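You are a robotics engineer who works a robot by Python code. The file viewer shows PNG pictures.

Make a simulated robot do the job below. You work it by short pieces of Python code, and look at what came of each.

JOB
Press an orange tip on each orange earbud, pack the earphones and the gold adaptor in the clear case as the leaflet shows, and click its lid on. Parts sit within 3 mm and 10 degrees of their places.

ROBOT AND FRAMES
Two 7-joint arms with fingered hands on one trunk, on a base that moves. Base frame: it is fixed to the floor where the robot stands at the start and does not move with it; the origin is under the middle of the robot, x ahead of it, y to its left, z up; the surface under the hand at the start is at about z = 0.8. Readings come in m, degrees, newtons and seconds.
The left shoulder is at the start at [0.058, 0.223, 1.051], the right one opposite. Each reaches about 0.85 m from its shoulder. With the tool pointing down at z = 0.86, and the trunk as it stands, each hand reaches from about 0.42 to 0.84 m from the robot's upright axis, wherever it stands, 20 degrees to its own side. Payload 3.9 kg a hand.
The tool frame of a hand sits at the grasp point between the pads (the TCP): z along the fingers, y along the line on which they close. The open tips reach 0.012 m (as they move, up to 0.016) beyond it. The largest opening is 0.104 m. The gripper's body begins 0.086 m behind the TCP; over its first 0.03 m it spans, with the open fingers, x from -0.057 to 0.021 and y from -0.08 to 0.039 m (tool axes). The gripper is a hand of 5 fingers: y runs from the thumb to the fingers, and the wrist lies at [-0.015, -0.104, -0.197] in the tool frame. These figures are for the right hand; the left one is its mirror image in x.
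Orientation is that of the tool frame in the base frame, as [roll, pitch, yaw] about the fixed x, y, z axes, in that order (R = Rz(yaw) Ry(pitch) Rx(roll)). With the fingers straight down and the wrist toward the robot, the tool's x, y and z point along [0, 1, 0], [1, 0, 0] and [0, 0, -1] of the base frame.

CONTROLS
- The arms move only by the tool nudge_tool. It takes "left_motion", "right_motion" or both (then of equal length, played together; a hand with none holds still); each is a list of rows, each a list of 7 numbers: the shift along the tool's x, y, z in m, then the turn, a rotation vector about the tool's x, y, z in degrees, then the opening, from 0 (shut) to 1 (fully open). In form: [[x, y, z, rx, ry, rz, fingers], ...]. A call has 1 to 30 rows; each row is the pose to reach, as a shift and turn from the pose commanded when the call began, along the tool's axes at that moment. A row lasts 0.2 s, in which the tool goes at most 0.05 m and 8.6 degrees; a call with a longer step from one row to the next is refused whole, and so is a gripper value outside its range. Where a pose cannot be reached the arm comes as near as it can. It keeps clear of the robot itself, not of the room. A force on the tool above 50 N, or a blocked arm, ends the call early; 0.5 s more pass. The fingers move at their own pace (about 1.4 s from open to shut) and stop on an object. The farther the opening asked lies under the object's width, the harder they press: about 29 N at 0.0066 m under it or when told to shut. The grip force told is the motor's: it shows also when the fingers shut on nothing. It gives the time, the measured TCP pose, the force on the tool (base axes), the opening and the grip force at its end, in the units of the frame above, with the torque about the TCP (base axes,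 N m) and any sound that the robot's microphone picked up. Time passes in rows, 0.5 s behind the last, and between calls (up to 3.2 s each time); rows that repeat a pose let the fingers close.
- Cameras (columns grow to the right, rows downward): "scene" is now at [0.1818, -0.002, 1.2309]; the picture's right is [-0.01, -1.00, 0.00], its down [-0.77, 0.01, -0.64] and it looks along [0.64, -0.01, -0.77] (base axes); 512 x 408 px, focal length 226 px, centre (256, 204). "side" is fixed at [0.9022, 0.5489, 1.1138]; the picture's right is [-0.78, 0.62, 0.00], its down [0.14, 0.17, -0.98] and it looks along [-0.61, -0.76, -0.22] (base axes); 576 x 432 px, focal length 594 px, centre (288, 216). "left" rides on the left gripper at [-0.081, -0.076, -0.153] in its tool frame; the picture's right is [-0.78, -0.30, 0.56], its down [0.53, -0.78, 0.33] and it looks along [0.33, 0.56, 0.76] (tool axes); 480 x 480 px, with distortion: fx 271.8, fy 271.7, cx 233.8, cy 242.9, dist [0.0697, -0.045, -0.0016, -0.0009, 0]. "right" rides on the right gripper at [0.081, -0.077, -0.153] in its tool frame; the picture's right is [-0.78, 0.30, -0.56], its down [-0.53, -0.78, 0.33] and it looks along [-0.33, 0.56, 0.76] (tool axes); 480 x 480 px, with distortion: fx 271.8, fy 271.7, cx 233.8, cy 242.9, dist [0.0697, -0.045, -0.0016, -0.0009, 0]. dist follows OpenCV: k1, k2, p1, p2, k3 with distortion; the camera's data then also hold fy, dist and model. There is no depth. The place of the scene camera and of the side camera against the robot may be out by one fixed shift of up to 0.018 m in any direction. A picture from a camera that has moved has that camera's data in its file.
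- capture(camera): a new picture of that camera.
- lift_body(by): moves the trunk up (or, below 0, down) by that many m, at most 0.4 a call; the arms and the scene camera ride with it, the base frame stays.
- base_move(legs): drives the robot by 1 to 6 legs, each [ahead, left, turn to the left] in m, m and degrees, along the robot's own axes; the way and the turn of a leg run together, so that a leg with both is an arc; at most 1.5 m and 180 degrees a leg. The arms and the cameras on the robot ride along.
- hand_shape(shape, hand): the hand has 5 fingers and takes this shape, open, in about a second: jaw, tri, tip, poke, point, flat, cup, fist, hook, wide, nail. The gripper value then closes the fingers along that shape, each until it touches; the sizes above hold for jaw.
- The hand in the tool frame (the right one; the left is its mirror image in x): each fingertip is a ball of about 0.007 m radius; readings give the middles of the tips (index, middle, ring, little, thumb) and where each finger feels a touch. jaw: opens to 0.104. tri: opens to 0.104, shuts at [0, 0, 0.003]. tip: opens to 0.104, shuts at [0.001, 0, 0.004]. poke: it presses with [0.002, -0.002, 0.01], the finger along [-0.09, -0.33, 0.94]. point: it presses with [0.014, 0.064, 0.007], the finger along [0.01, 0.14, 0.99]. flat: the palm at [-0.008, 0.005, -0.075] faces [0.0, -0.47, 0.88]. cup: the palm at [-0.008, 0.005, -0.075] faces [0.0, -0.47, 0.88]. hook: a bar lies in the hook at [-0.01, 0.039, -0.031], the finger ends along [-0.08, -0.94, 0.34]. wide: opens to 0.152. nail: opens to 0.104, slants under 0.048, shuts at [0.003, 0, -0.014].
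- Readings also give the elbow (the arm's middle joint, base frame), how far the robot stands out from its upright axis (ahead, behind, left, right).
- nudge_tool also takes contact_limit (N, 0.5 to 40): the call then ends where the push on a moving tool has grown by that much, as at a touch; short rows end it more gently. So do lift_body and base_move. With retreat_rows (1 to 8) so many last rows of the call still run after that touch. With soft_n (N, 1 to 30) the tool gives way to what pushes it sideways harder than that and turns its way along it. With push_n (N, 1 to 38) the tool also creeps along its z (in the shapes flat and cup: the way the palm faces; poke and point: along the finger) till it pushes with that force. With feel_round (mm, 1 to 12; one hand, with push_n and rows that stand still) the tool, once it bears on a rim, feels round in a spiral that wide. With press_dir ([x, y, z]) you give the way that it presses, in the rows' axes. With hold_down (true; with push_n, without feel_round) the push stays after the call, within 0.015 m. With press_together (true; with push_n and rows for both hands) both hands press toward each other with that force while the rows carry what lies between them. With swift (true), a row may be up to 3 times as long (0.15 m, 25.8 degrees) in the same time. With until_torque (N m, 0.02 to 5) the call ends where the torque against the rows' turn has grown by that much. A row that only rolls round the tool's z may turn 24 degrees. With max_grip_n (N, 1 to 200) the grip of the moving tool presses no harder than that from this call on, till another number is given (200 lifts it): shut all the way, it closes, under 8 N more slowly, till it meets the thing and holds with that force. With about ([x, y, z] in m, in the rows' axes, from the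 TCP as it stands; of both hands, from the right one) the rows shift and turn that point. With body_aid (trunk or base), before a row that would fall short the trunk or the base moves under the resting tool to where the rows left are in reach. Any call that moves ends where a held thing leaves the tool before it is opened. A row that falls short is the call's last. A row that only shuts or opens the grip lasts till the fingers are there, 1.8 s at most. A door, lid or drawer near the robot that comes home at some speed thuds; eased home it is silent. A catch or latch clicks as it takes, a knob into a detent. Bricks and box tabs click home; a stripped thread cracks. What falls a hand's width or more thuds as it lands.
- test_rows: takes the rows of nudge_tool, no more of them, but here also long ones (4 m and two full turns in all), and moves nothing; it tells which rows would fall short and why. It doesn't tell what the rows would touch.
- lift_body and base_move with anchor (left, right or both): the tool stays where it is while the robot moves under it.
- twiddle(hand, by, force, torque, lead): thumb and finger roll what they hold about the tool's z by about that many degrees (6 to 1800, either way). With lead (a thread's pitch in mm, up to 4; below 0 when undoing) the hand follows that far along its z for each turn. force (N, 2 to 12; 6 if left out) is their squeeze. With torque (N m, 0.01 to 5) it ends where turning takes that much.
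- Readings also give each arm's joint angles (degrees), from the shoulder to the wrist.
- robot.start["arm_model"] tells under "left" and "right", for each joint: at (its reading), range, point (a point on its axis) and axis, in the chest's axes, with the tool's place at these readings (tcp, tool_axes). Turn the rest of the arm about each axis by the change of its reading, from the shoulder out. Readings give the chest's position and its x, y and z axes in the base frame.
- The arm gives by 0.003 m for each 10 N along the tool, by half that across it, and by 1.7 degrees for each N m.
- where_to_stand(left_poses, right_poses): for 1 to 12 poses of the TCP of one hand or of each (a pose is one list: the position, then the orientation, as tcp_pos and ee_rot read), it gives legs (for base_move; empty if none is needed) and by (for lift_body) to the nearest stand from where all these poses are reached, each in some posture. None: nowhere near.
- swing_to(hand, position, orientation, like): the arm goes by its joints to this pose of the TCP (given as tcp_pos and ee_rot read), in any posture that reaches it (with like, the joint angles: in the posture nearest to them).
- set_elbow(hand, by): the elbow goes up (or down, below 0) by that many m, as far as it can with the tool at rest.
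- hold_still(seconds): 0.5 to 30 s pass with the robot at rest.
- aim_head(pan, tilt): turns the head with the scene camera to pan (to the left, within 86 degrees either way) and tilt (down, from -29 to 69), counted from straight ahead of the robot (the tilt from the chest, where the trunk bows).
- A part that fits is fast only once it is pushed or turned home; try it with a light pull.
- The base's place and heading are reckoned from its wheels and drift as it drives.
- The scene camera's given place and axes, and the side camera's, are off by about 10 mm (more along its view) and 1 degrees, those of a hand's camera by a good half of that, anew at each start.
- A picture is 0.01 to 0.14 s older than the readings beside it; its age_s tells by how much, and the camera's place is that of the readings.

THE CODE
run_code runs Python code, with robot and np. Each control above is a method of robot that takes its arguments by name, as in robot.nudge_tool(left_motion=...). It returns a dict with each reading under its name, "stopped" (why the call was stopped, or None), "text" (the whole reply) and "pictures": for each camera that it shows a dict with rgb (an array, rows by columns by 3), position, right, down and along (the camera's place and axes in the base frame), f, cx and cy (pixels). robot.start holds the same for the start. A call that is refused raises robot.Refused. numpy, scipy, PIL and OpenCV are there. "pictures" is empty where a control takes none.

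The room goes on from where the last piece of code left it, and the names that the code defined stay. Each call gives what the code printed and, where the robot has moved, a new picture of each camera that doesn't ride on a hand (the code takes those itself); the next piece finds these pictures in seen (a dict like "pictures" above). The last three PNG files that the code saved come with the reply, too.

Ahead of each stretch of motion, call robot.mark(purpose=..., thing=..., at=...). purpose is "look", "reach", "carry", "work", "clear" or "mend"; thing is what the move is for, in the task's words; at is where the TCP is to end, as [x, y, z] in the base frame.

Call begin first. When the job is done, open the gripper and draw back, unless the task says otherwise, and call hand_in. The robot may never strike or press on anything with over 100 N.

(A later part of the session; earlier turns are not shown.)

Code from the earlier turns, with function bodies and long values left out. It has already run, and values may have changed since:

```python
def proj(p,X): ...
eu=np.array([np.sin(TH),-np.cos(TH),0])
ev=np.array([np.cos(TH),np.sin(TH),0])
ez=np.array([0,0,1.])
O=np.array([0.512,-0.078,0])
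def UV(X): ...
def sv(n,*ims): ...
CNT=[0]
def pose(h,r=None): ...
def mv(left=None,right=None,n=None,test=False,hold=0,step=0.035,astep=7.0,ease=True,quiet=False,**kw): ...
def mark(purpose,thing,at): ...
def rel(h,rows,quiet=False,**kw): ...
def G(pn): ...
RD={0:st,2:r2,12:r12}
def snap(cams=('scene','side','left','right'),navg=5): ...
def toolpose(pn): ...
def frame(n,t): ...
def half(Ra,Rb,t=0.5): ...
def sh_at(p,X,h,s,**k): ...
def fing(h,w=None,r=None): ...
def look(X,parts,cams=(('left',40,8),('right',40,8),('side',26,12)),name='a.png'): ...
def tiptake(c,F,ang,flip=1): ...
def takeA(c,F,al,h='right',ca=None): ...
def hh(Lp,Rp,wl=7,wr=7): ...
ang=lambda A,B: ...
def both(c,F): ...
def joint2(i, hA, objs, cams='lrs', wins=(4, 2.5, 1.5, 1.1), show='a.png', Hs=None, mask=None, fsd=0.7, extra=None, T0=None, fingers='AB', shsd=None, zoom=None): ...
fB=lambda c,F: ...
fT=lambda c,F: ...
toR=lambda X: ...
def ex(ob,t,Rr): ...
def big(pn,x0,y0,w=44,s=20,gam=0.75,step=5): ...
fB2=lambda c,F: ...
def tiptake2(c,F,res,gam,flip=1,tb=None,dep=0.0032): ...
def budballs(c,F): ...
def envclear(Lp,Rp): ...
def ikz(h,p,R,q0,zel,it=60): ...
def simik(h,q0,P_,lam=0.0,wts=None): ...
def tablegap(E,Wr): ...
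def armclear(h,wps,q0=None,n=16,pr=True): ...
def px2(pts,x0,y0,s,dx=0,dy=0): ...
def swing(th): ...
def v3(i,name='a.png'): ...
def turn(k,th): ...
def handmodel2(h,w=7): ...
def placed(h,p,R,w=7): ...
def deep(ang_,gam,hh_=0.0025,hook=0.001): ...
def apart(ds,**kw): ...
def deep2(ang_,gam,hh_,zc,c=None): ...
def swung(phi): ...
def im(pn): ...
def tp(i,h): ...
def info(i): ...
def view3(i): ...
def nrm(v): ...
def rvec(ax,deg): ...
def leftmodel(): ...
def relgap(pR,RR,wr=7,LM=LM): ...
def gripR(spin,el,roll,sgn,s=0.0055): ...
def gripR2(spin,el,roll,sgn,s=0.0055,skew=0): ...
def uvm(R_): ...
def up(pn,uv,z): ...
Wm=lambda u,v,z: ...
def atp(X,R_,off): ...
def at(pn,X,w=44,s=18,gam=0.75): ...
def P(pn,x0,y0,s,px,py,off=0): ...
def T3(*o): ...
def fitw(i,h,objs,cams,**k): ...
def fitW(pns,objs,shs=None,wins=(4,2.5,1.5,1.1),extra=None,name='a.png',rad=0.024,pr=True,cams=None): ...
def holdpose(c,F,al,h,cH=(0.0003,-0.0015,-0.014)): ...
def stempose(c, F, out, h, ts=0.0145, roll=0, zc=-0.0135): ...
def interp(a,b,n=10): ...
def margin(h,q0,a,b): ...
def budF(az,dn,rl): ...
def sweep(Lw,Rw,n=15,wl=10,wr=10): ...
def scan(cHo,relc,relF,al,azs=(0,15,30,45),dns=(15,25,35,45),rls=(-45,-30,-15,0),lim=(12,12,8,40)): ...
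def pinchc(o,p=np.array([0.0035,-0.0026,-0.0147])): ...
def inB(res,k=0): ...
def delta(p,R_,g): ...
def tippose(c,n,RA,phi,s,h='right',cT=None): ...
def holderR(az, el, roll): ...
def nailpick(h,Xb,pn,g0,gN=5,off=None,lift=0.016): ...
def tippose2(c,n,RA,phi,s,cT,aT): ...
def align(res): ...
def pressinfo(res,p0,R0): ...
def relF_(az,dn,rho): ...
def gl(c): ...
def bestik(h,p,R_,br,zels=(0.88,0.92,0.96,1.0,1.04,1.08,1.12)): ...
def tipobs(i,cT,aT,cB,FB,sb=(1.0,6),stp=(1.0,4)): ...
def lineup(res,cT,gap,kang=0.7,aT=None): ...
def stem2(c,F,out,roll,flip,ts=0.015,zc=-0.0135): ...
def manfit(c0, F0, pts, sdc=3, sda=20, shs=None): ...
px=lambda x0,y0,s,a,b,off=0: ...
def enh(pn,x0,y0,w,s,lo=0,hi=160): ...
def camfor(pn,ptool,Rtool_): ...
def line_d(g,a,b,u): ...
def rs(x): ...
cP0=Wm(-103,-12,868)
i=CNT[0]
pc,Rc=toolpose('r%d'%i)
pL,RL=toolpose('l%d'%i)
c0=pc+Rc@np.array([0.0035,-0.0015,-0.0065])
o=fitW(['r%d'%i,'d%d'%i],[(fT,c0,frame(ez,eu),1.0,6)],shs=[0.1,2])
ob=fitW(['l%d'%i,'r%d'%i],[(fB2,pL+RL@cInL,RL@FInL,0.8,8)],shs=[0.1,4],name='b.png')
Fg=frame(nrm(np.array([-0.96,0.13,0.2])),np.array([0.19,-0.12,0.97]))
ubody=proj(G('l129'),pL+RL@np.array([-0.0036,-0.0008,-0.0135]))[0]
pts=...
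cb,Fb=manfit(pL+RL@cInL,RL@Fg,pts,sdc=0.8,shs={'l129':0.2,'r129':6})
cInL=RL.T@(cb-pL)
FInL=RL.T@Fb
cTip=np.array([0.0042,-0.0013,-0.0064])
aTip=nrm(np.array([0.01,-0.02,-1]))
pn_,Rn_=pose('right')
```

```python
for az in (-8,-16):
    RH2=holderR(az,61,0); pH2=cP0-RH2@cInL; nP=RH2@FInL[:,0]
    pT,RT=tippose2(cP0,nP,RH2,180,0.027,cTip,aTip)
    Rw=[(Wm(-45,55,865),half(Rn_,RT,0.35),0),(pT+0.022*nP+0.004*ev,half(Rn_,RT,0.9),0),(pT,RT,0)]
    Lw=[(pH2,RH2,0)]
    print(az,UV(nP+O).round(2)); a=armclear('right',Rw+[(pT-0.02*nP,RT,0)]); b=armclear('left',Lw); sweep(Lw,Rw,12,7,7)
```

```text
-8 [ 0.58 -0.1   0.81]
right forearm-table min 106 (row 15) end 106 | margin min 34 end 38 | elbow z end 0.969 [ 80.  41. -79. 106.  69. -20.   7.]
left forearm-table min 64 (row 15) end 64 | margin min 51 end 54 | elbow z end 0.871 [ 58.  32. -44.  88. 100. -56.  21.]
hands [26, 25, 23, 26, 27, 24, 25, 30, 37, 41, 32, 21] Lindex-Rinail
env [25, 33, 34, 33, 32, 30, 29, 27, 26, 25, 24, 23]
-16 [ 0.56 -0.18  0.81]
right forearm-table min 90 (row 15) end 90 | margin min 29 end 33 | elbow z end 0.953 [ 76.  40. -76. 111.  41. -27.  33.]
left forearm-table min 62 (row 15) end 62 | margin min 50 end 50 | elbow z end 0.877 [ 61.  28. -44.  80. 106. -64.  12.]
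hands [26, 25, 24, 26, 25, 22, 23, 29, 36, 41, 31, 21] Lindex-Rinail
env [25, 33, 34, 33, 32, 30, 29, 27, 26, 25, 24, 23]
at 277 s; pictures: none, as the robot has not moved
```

```python
mark('carry','second orange tip',pT)
r=rel('left',[[0]*7],max_grip_n=15)
r=mv(Lw,Rw,n=11)
snap(navg=8); i=CNT[0]
res=joint2(i,'left',tipobs(i,cTip,aTip,cInL,FInL,sb=(1.0,8),stp=(0.6,3)),cams='lr')
align(res)
sv('b.png',big('l%d'%i,200,235,80,11,gam=0.7),big('r%d'%i,185,260,80,11,gam=0.7))
```

```text
stopped: None | clock 277.7 | {'left_mean force': [-0.08, -0.01, -0.28], 'left_touch': [[-0.0038, 0.0064, -0.015], None, None, None, [-0.0024, -0.0061, -0.0155]], 'right_mean force': [-0.11, -0.04, 0.0], 'right_touch': [[0.0034, 0.0039, -0.0094], None, None, None, [0.0036, -0.0076, -0.0108]], "left joints allow a turn about the tool's z of": [100.0, -150.0], 'stops so far': 1}
left uvz [-94.725 -12.703 858.1  ] rot [179.5, 47.9, 61.1] F [0.1, -0.4, 0.0] T [0.01, 0.02, 0.0] w 0.0071 gf 14.8 idx [-0.005, 0.0098, -0.0143] th [-0.0031, -0.011, -0.0162] q [63.5, 33.7, -49.3, 93.4, 89.2, -57.2, 28.0]
stopped: None | clock 280.4 | {'left_touch': [[-0.0031, 0.0052, -0.0145], None, None, None, [-0.0031, -0.0058, -0.0148]], 'right_touch': [[0.004, 0.0034, -0.0102], None, None, None, [0.0035, -0.0072, -0.0096]], "left joints allow a turn about the tool's z of": [70.0, -130.0], "right joints allow a turn about the tool's z of": [100.0, -10.0], 'stops so far': 1}
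left uvz [-92.207 -13.141 859.7  ] rot [180.0, 60.9, 53.4] F [0.2, 0.1, -0.1] T [0.02, -0.01, 0.04] w 0.0064 gf 15.2 idx [-0.004, 0.0098, -0.0139] th [-0.0017, -0.0113, -0.0156] q [60.3, 28.4, -43.7, 80.3, 106.2, -64.2, 12.1]
right uvz [-91.382 -10.798 885.1  ] rot [145.0, 0.5, 143.1] F [-0.5, 0.3, -0.8] T [-0.01, 0.01, 0.0] w 0.0052 gf 6.1 idx [0.0038, 0.0078, -0.0138] th [0.003, -0.0128, -0.0153] q [77.1, 42.3, -75.0, 113.8, 42.7, -28.5, 33.2]
snap 130
dt [ 0.26 -0.43  0.68] A fingers [[-4.6, 10.0, -13.6], [-2.3, -11.1, -15.4]] B fingers [[3.8, 8.1, -14.2], [2.7, -12.8, -15.7]] shifts [-0.5 -0.  -0.2  0.1]
  in left [ -2.7   0.4 -13.7] [-0.988 -0.144  0.061] [ 0.08 -0.13  0.99] | in right [ 3.5  0.8 18.8] [ 0.131  0.044 -0.99 ] [ 0.13 -0.99 -0.03]
  in left [-28.3  -1.5  -9. ] [-0.987 -0.01   0.163] [ 0.01 -1.    0.  ] | in right [ 5.  -1.2 -7.3] [-0.004 -0.057 -0.998] [ 1. -0. -0.]
nozzle end depth in tip -12.1 lateral [ 0.28  1.92 -0.11] angle [ 5.8 -7.7  0.4]
at 280 s; pictures: scene, side, a.png, b.png
```

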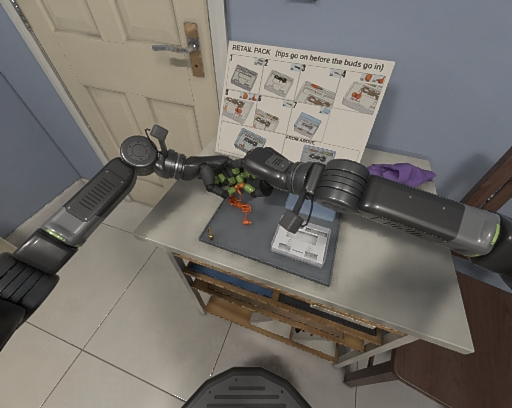

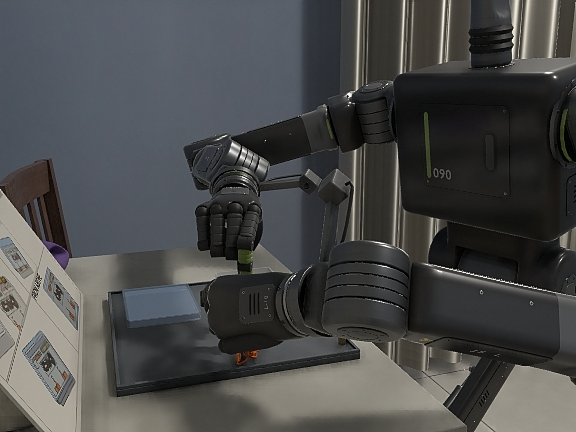

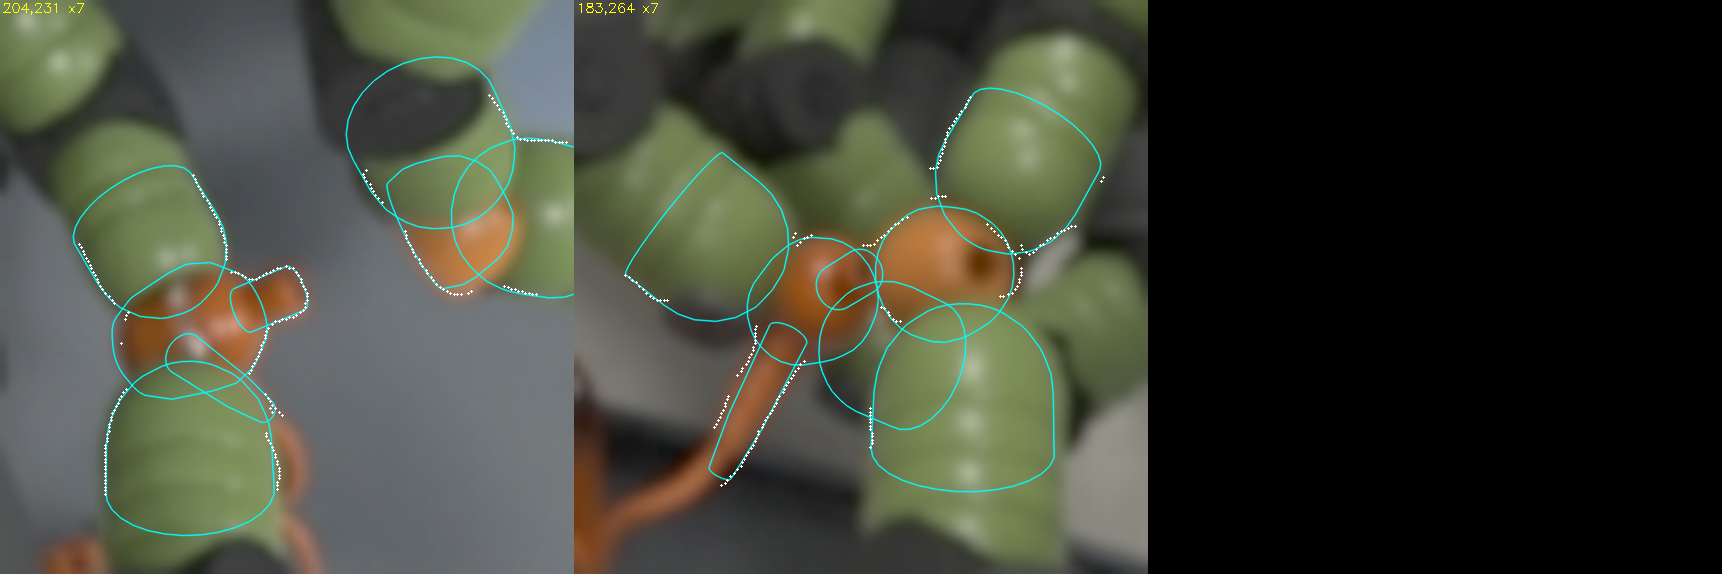

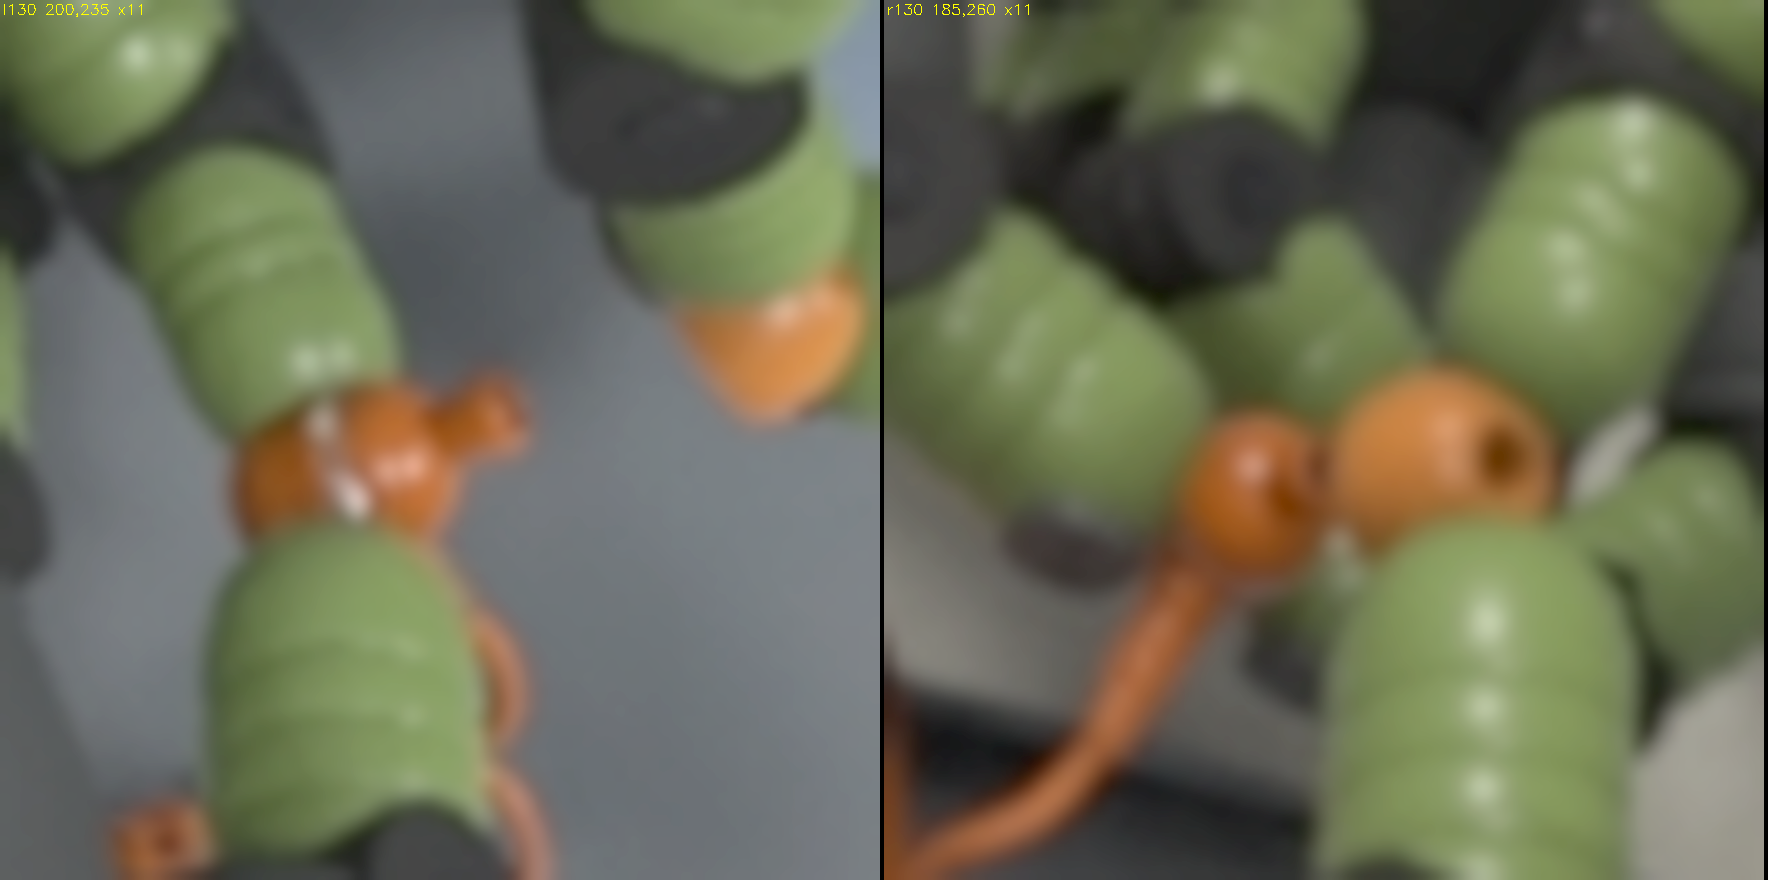

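```python
cTip=np.array([0.0046,-0.0013,-0.0068]); res130=res
d,w=lineup(res,cTip,0.0035,0.9,nrm(np.array([0.0,-0.035,-1])))
print(d*1000,w)
mark('work','second orange tip onto the left earbud',pT-0.02*nP)
r=rel('right',[[d[0]*0.8,d[1]*0.8,d[2]*0.3,*(w*0.6),0],[d[0],d[1],d[2]*0.7,*w,0],[*d,*w,0]],about=[float(x) for x in cTip])
snap(navg=8); i=CNT[0]
cInL2,FInL2=[x for x in res['ob'][0] if not callable(x)][:2]
res=joint2(i,'left',tipobs(i,cTip,aTip,cInL2,FInL2,stp=(0.6,3)),cams='lr')
align(res)
def cross(resA,iA,resB,iB):
    cb,Fb=inB(resA,0); e=cb+0.0142*Fb[:,0]
    p7,R7=toolpose('r%d'%iA); p8,R8=toolpose('r%d'%iB); l7,L7=toolpose('l%d'%iA); l8,L8=toolpose('l%d'%iB)
    ew=p7+R7@e; ew=l8+L8@(L7.T@(ew-l7))
    print('nozzle end in R by travel',R8.T@(ew-p8)*1000,'tip',inB(resA,1)[0]*1000)
    cb,Fb=inB(resB,0); print('by this fit',(cb+0.0142*Fb[:,0])*1000,'tip',inB(resB,1)[0]*1000)
cross(res130,130,res,i)
sv('b.png',big('l%d'%i,200,235,80,11,gam=0.7),big('r%d'%i,185,260,80,11,gam=0.7))
```

```text
[1.156 2.862 8.032] [ 4.058 -6.731  0.236]
stopped: None | clock 281.3 | {'left_touch': [[-0.0041, 0.0067, -0.0153], None, None, None, [-0.0044, -0.0055, -0.0147]], 'right_touch': [[0.0045, 0.0026, -0.0109], None, None, None, [0.0032, -0.0075, -0.0103]], "right joints allow a turn about the tool's z of": [100.0, -20.0], 'stops so far': 1}
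right uvz [-96.887  -9.244 879.9  ] rot [148.7, 6.1, 139.2] F [0.2, 1.0, -0.3] T [-0.02, 0.0, -0.02] w 0.0052 gf 5.8 idx [0.0038, 0.0078, -0.0138] th [0.003, -0.0128, -0.0153] q [76.7, 38.6, -73.7, 115.5, 34.6, -40.0, 36.6]
snap 131
dt [-0.23 -0.5   1.54] A fingers [[-4.2, 10.5, -13.4], [-4.4, -11.5, -16.7]] B fingers [[4.1, 7.6, -14.1], [2.0, -12.0, -16.4]] shifts [-0.5 -0.1 -0.3  0.1]
  in left [ -2.9   0.1 -13. ] [-0.997 -0.074 -0.02 ] [-0.01 -0.18  0.98] | in right [ 3.4  0.4 11.2] [-0.057  0.058 -0.997] [ 0.17 -0.98 -0.07]
  in left [-21.2  -3.6 -11.5] [-0.989 -0.142  0.042] [ 0.14 -0.99 -0.01] | in right [ 4.7 -0.4 -7.4] [ 0.011 -0.006 -1.   ] [1.   0.   0.01]
nozzle end depth in tip -4.5 lateral [-2.05  1.61 -0.03] angle [3.6 3.9 0. ]
nozzle end in R by travel [ 3.304  0.018 -3.18 ] tip [ 5.027 -1.171 -7.272]
by this fit [ 2.583  1.249 -2.947] tip [ 4.686 -0.387 -7.393]
at 281 s; pictures: scene, side, a.png, b.png
```

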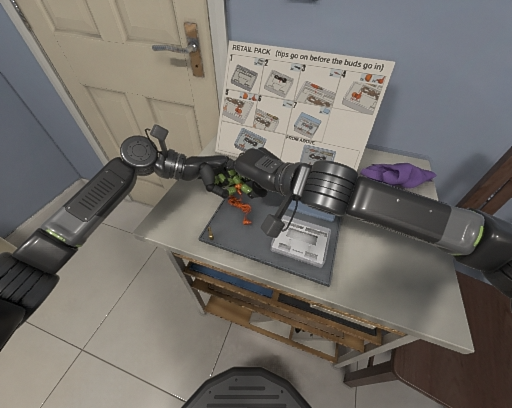

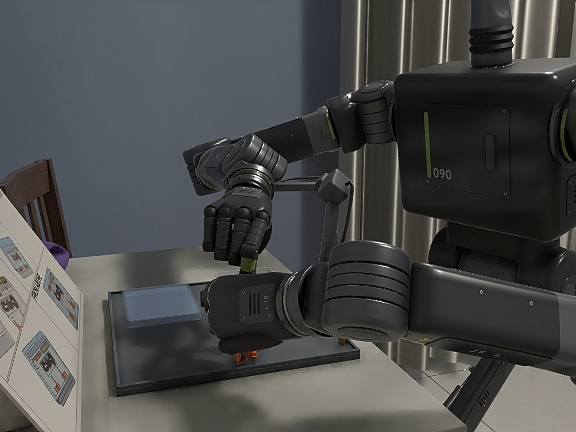

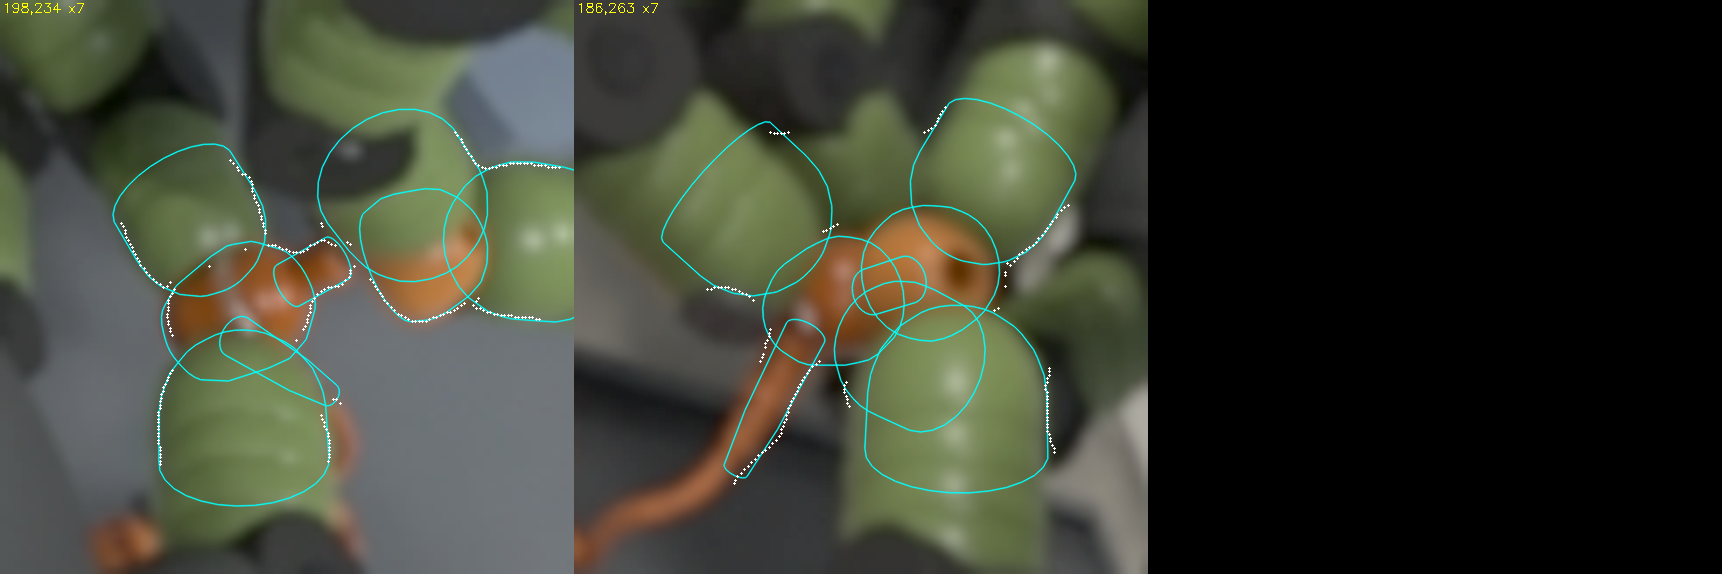

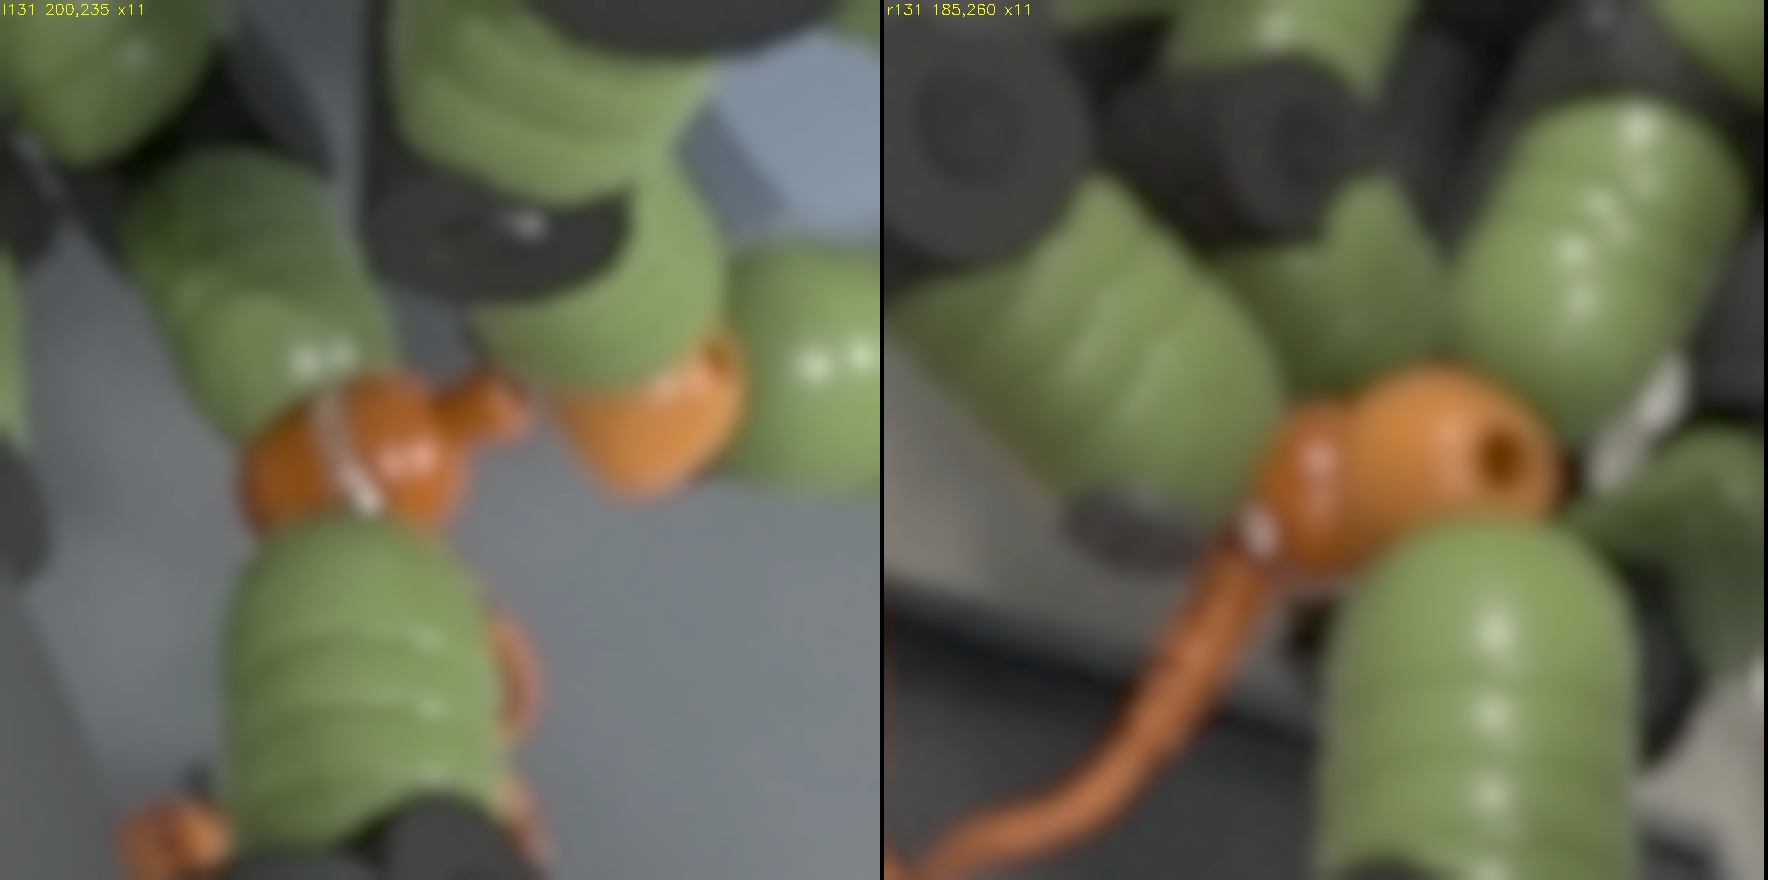

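```python
res131=res; p0,Rq=toolpose('r131')
lx,ly=-0.0015,0.0007
r=rel('right',[[lx,ly,0.0012,0,0,0,0],[lx,ly,0.003,0,0,0,0],[lx,ly,0.005,0,0,0,0],[lx,ly,0.007,0,0,0,0],[lx,ly,0.009,0,0,0,0]],contact_limit=2.2)
res,p1,R1=pressinfo(res131,p0,Rq)
```

```text
stopped: stopped in row 5 (right hand): the force on the tool changed by as much as was asked; the commanded pose now lies on the row's line, as far along as the tool got | clock 283.0 | {'left_touch': [[-0.0037, 0.0062, -0.0147], None, None, None, [-0.0035, -0.0058, -0.0143]], 'right_touch': [[0.0041, 0.0036, -0.0095], None, None, None, [0.0018, -0.0064, -0.0116]], "right joints allow a turn about the tool's z of": [100.0, -20.0], 'stops so far': 1, 'stopped in row 5 (right hand)': "the force on the tool changed by as much as was asked; the commanded pose now lies on the row's line, as far along as the tool got"}
right uvz [-100.195   -6.432  875.7  ] rot [148.7, 6.0, 139.2] F [0.1, -0.1, 1.1] T [-0.01, 0.03, 0.0] w 0.0055 gf 6.5 idx [0.0038, 0.0078, -0.0138] th [0.0016, -0.0134, -0.0145] q [76.3, 38.0, -73.9, 114.2, 34.5, -39.2, 36.1]
snap 132
went [-2.633  0.842  5.639] F_R [-0.258  0.55  -0.928] []
dt [ 0.1  -0.79  1.16] A fingers [[-4.6, 10.0, -13.5], [-3.8, -11.3, -16.1]] B fingers [[3.8, 7.5, -14.1], [1.5, -13.2, -14.4]] shifts [-0.4  0.1 -0.1 -0. ]
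  in left [ -3.    0.8 -11.9] [-0.989 -0.131 -0.069] [-0.05 -0.17  0.98] | in right [ 6.2 -1.5  6.1] [ 0.001  0.103 -0.995] [ 0.16 -0.98 -0.1 ]
  in left [-17.5  -1.4 -13. ] [-0.99  -0.133  0.051] [ 0.13 -0.99 -0.01] | in right [ 6.5  0.2 -8.5] [ 0.002 -0.016 -1.   ] [ 1. -0.  0.]
nozzle end depth in tip -0.5 lateral [-0.22 -0.17  0.  ] angle [6.8 0.  0. ]
at 283 s; pictures: scene, side, a.png, b.png
```

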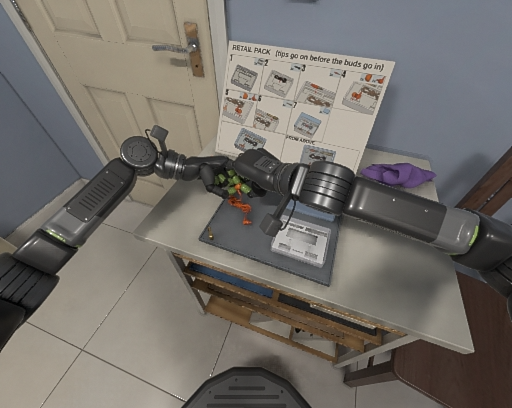

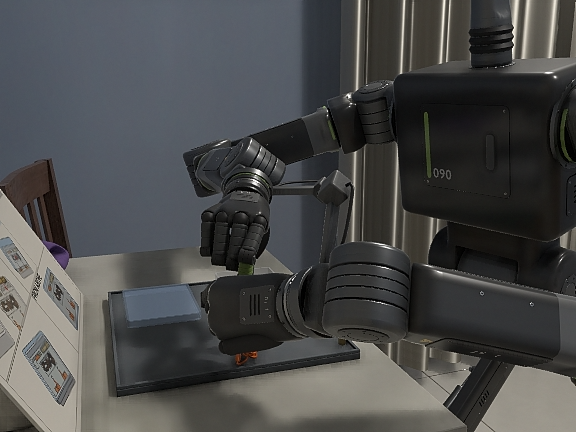

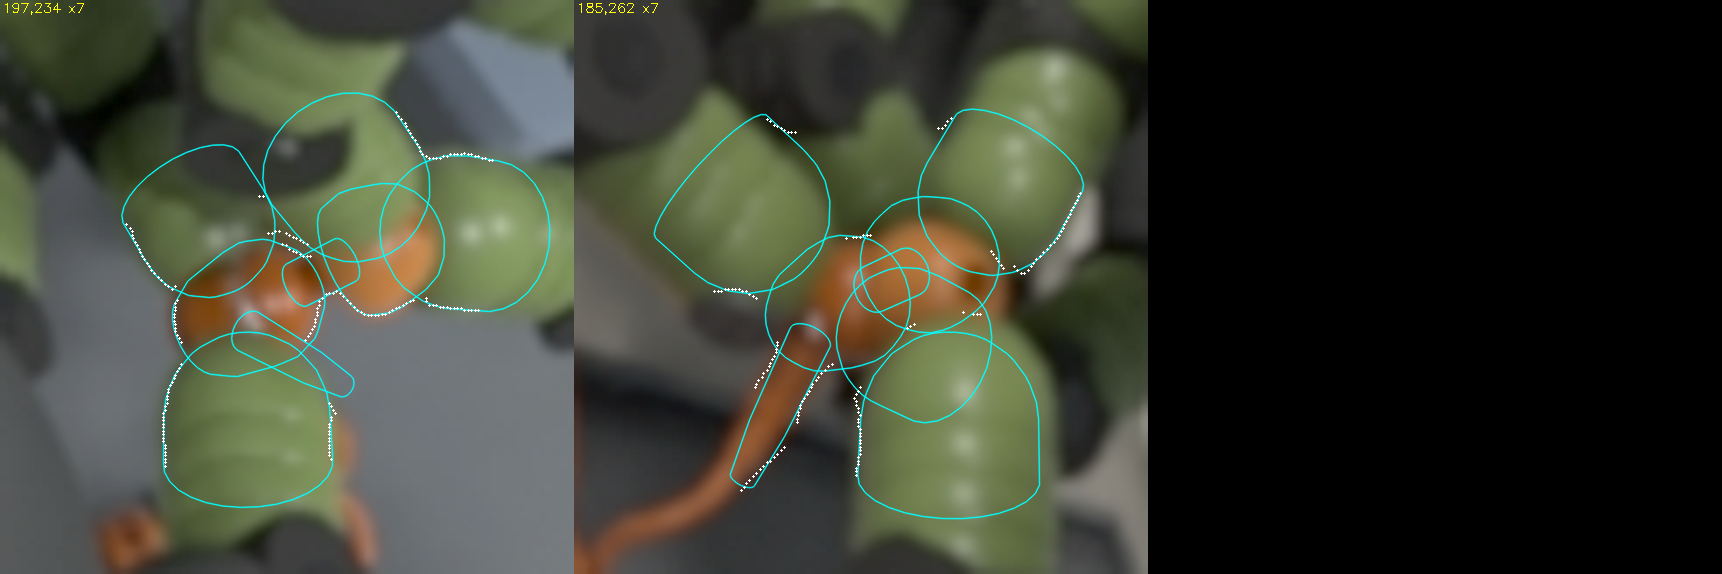

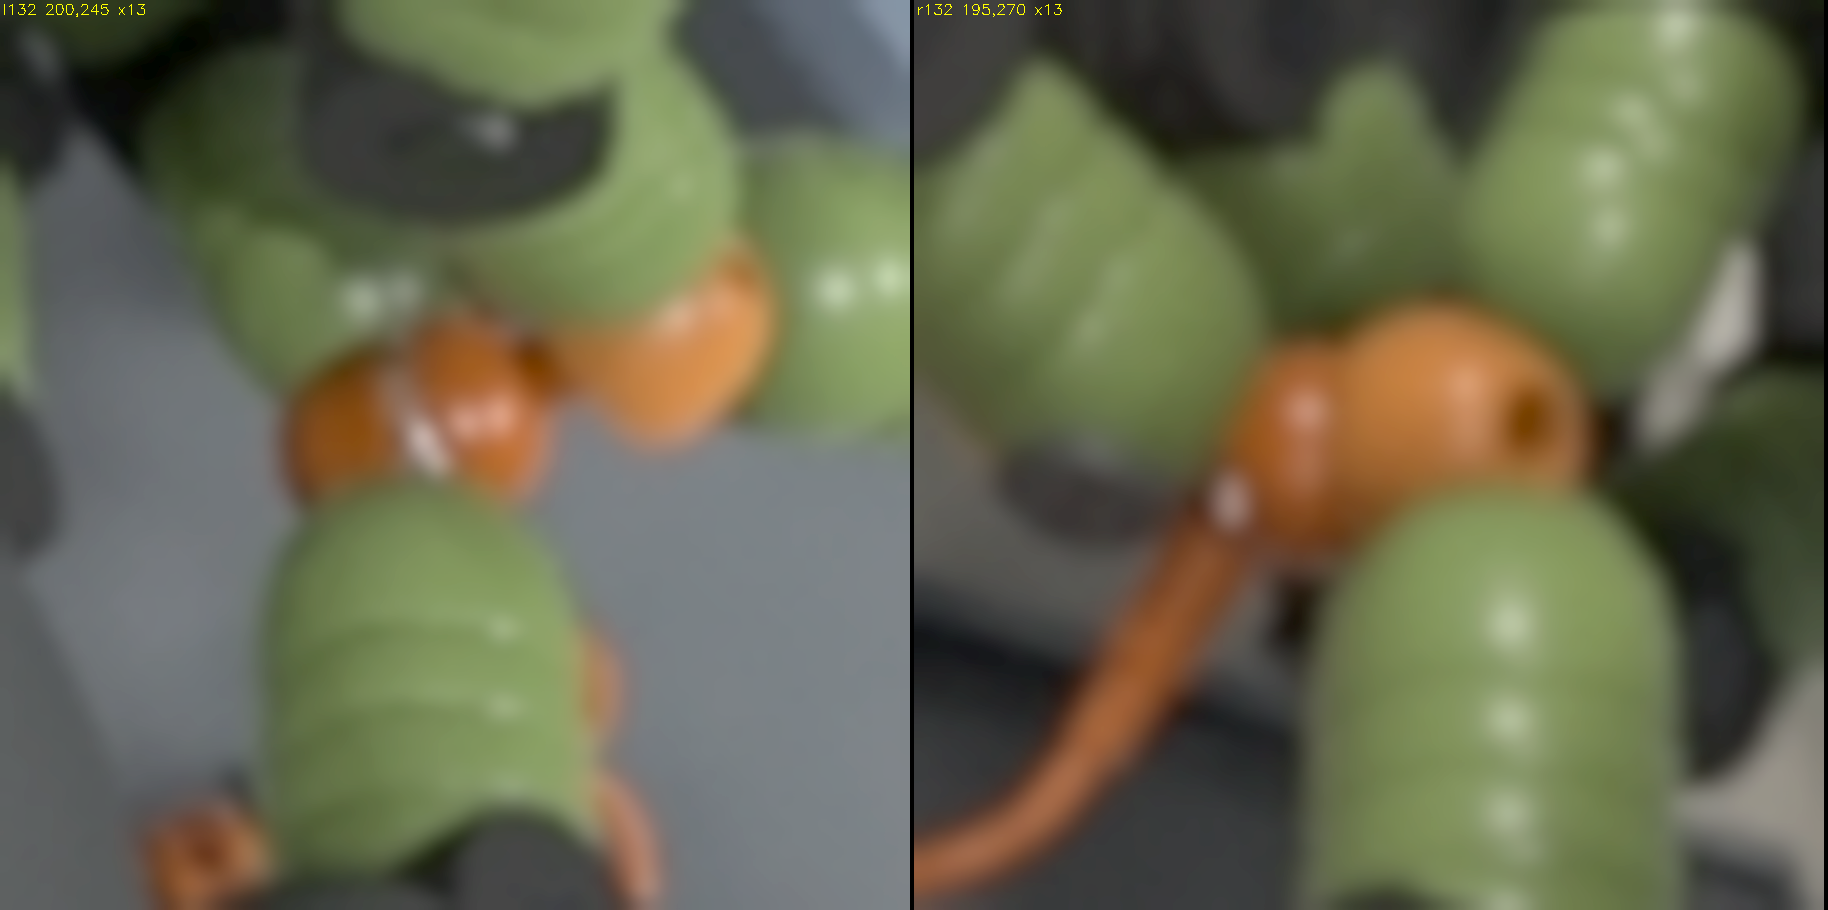

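```python
def pinfo(i0,res0):
    snap(navg=8); i=CNT[0]; r_=RD[i]
    p0_,R0_=toolpose('r%d'%i0); p1_,R1_=toolpose('r%d'%i); l0,L0=toolpose('l%d'%i0); l1,L1=toolpose('l%d'%i)
    print('R went',(R0_.T@(p1_-p0_)*1000).round(1),'L went',(R0_.T@(l1-l0)*1000).round(1),[l for l in r_['text'].split('\n') if 'heard' in l])
    if 'right_mean force' in r_: print('mean F on R',(R1_.T@(np.array(r_['right_mean force'])-np.array(r_['left_mean force']))/2).round(2))
    print('last F on R',(R1_.T@(np.array(r_['right_wrist_force'])-np.array(r_['left_wrist_force']))/2).round(2),'wL',r_['left_grip_width'],r_['left_grasp_force'],'wR',r_['right_grip_width'],r_['right_grasp_force'])
    print('Ltips',r_['left_fingertips'][0],r_['left_fingertips'][4])
    sv('b.png',big('l%d'%i,205,240,70,13,gam=0.7),big('r%d'%i,195,270,70,13,gam=0.7))
r=rel('right',[[0.0008,0,0,0,0,0,0]]*5,max_grip_n=11,push_n=3.5)
pinfo(131,res131)
```

```text
stopped: None | clock 284.1 | {'left_mean force': [-0.46, 1.54, 0.12], 'left_touch': [[-0.0041, 0.0053, -0.0149], None, None, None, [-0.0044, -0.0052, -0.0152]], 'right_mean force': [0.39, -1.34, 1.9], 'right_touch': [[0.0036, 0.0033, -0.0085], None, None, None, [0.0046, -0.007, -0.0103]], "right joints allow a turn about the tool's z of": [100.0, -20.0], 'stops so far': 1}
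right uvz [-99.879  -6.419 873.3  ] rot [148.6, 6.0, 139.2] F [0.8, -1.4, 2.2] T [0.03, 0.06, 0.05] w 0.0054 gf 11.0 idx [0.0038, 0.0078, -0.0138] th [0.0026, -0.012, -0.0152] q [76.1, 37.9, -73.8, 114.2, 34.1, -39.1, 36.1]
snap 133
R went [-0.7  1.3  6.4] L went [ 1.  -0.5  1.8] []
mean F on R [-1.35 -0.3  -1.07]
last F on R [-1.55 -0.09 -1.28] wL 0.0065 14.8 wR 0.0054 11.0
Ltips [-0.004, 0.0098, -0.0139] [-0.003, -0.0109, -0.0167]
at 284 s; pictures: scene, side, b.png
```

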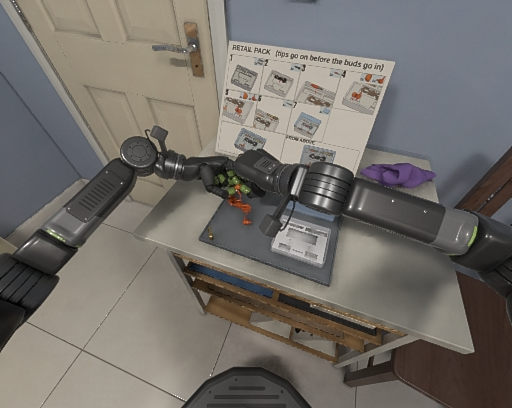

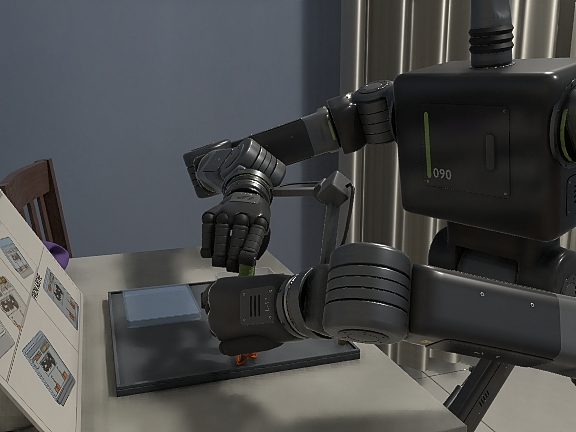

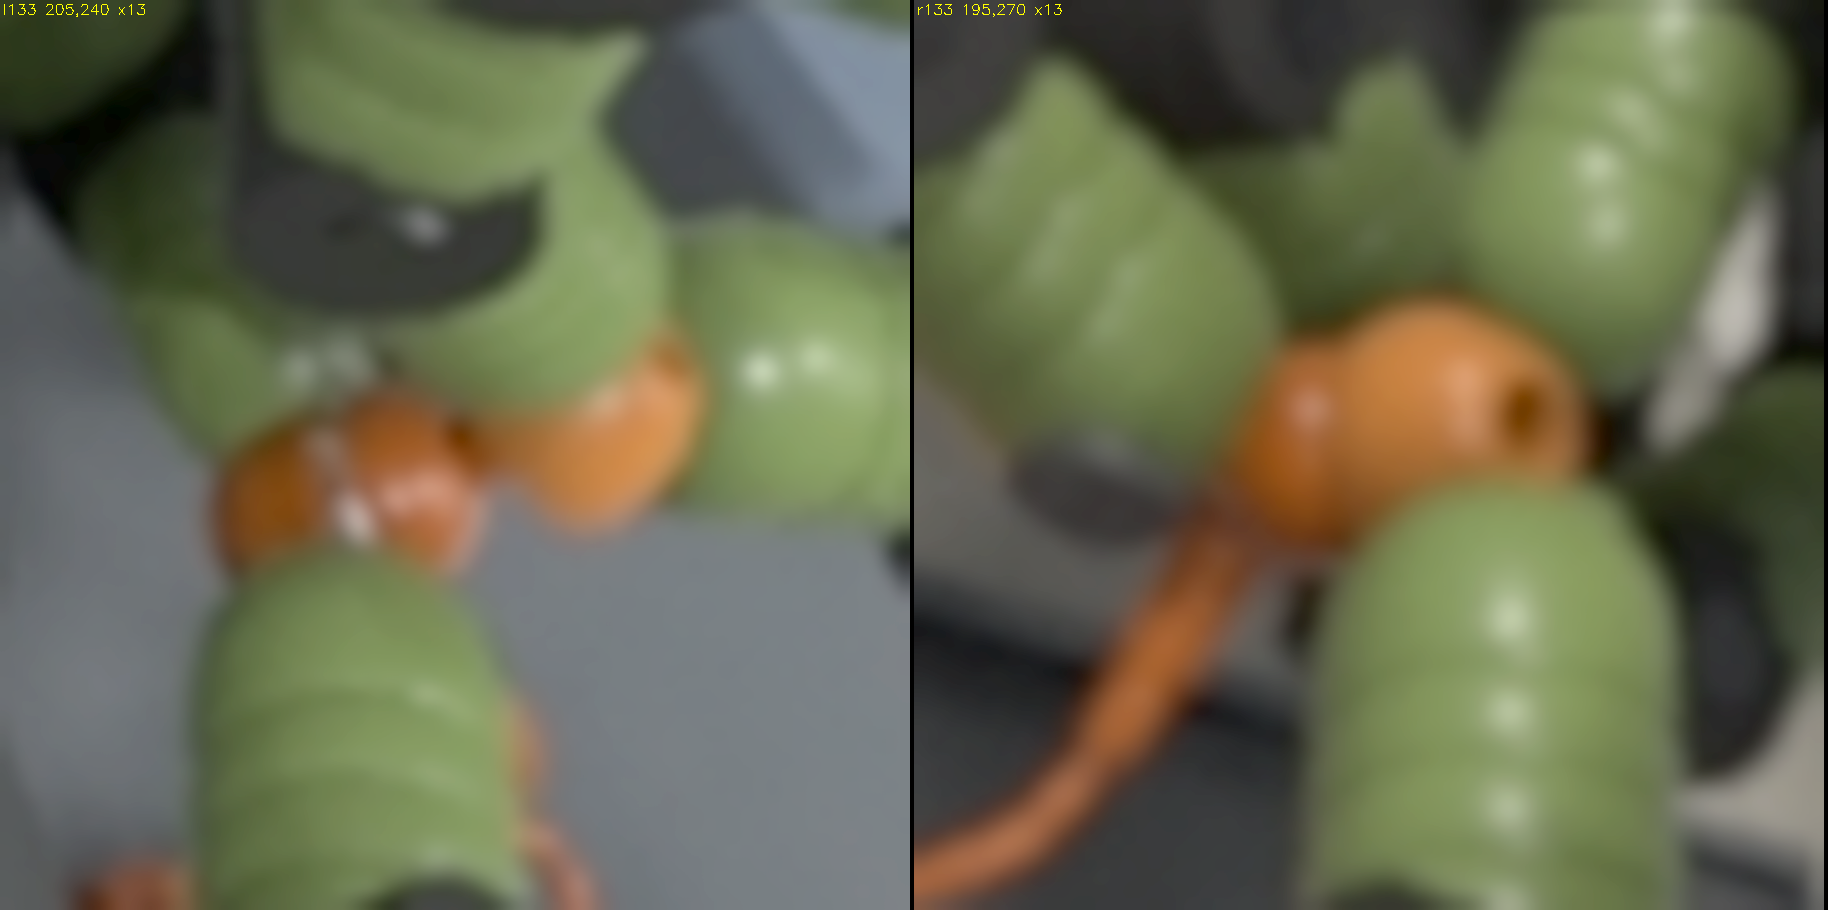

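```python
res=joint2(133,'left',tipobs(133,np.array([0.0042,-0.001,-0.0072]),aTip,np.array([-0.0029,0.0,-0.0132]),FInL2,sb=(0.8,5),stp=(0.5,3)),cams='lr',wins=(2.5,1.8,1.3,1.0))
align(res)
sv('b.png',*[big('l%d'%k,213,255,50,13,gam=0.7) for k in (131,132,133)])
```

```text
dt [0.45 0.31 1.23] A fingers [[-4.5, 10.0, -13.5], [-3.4, -11.3, -15.8]] B fingers [[3.9, 7.2, -14.0], [2.3, -11.8, -15.1]] shifts [-0.4  0.  -0.1 -0. ]
  in left [ -3.4  -0.6 -13.2] [-0.965 -0.262  0.025] [ 0.05 -0.08  1.  ] | in right [ 6.4 -1.3  5.3] [ 0.134  0.01  -0.991] [ 0.07 -1.   -0.  ]
  in left [-16.6  -0.3 -14.4] [-0.99  -0.134  0.053] [ 0.13 -0.99 -0.01] | in right [ 4.3  0.4 -7.8] [ 0.003 -0.016 -1.   ] [1. 0. 0.]
nozzle end depth in tip 1.1 lateral [ 3.91 -1.55  0.04] angle [ 1.5 -7.5  0.1]
at 284 s; pictures: a.png, b.png
```

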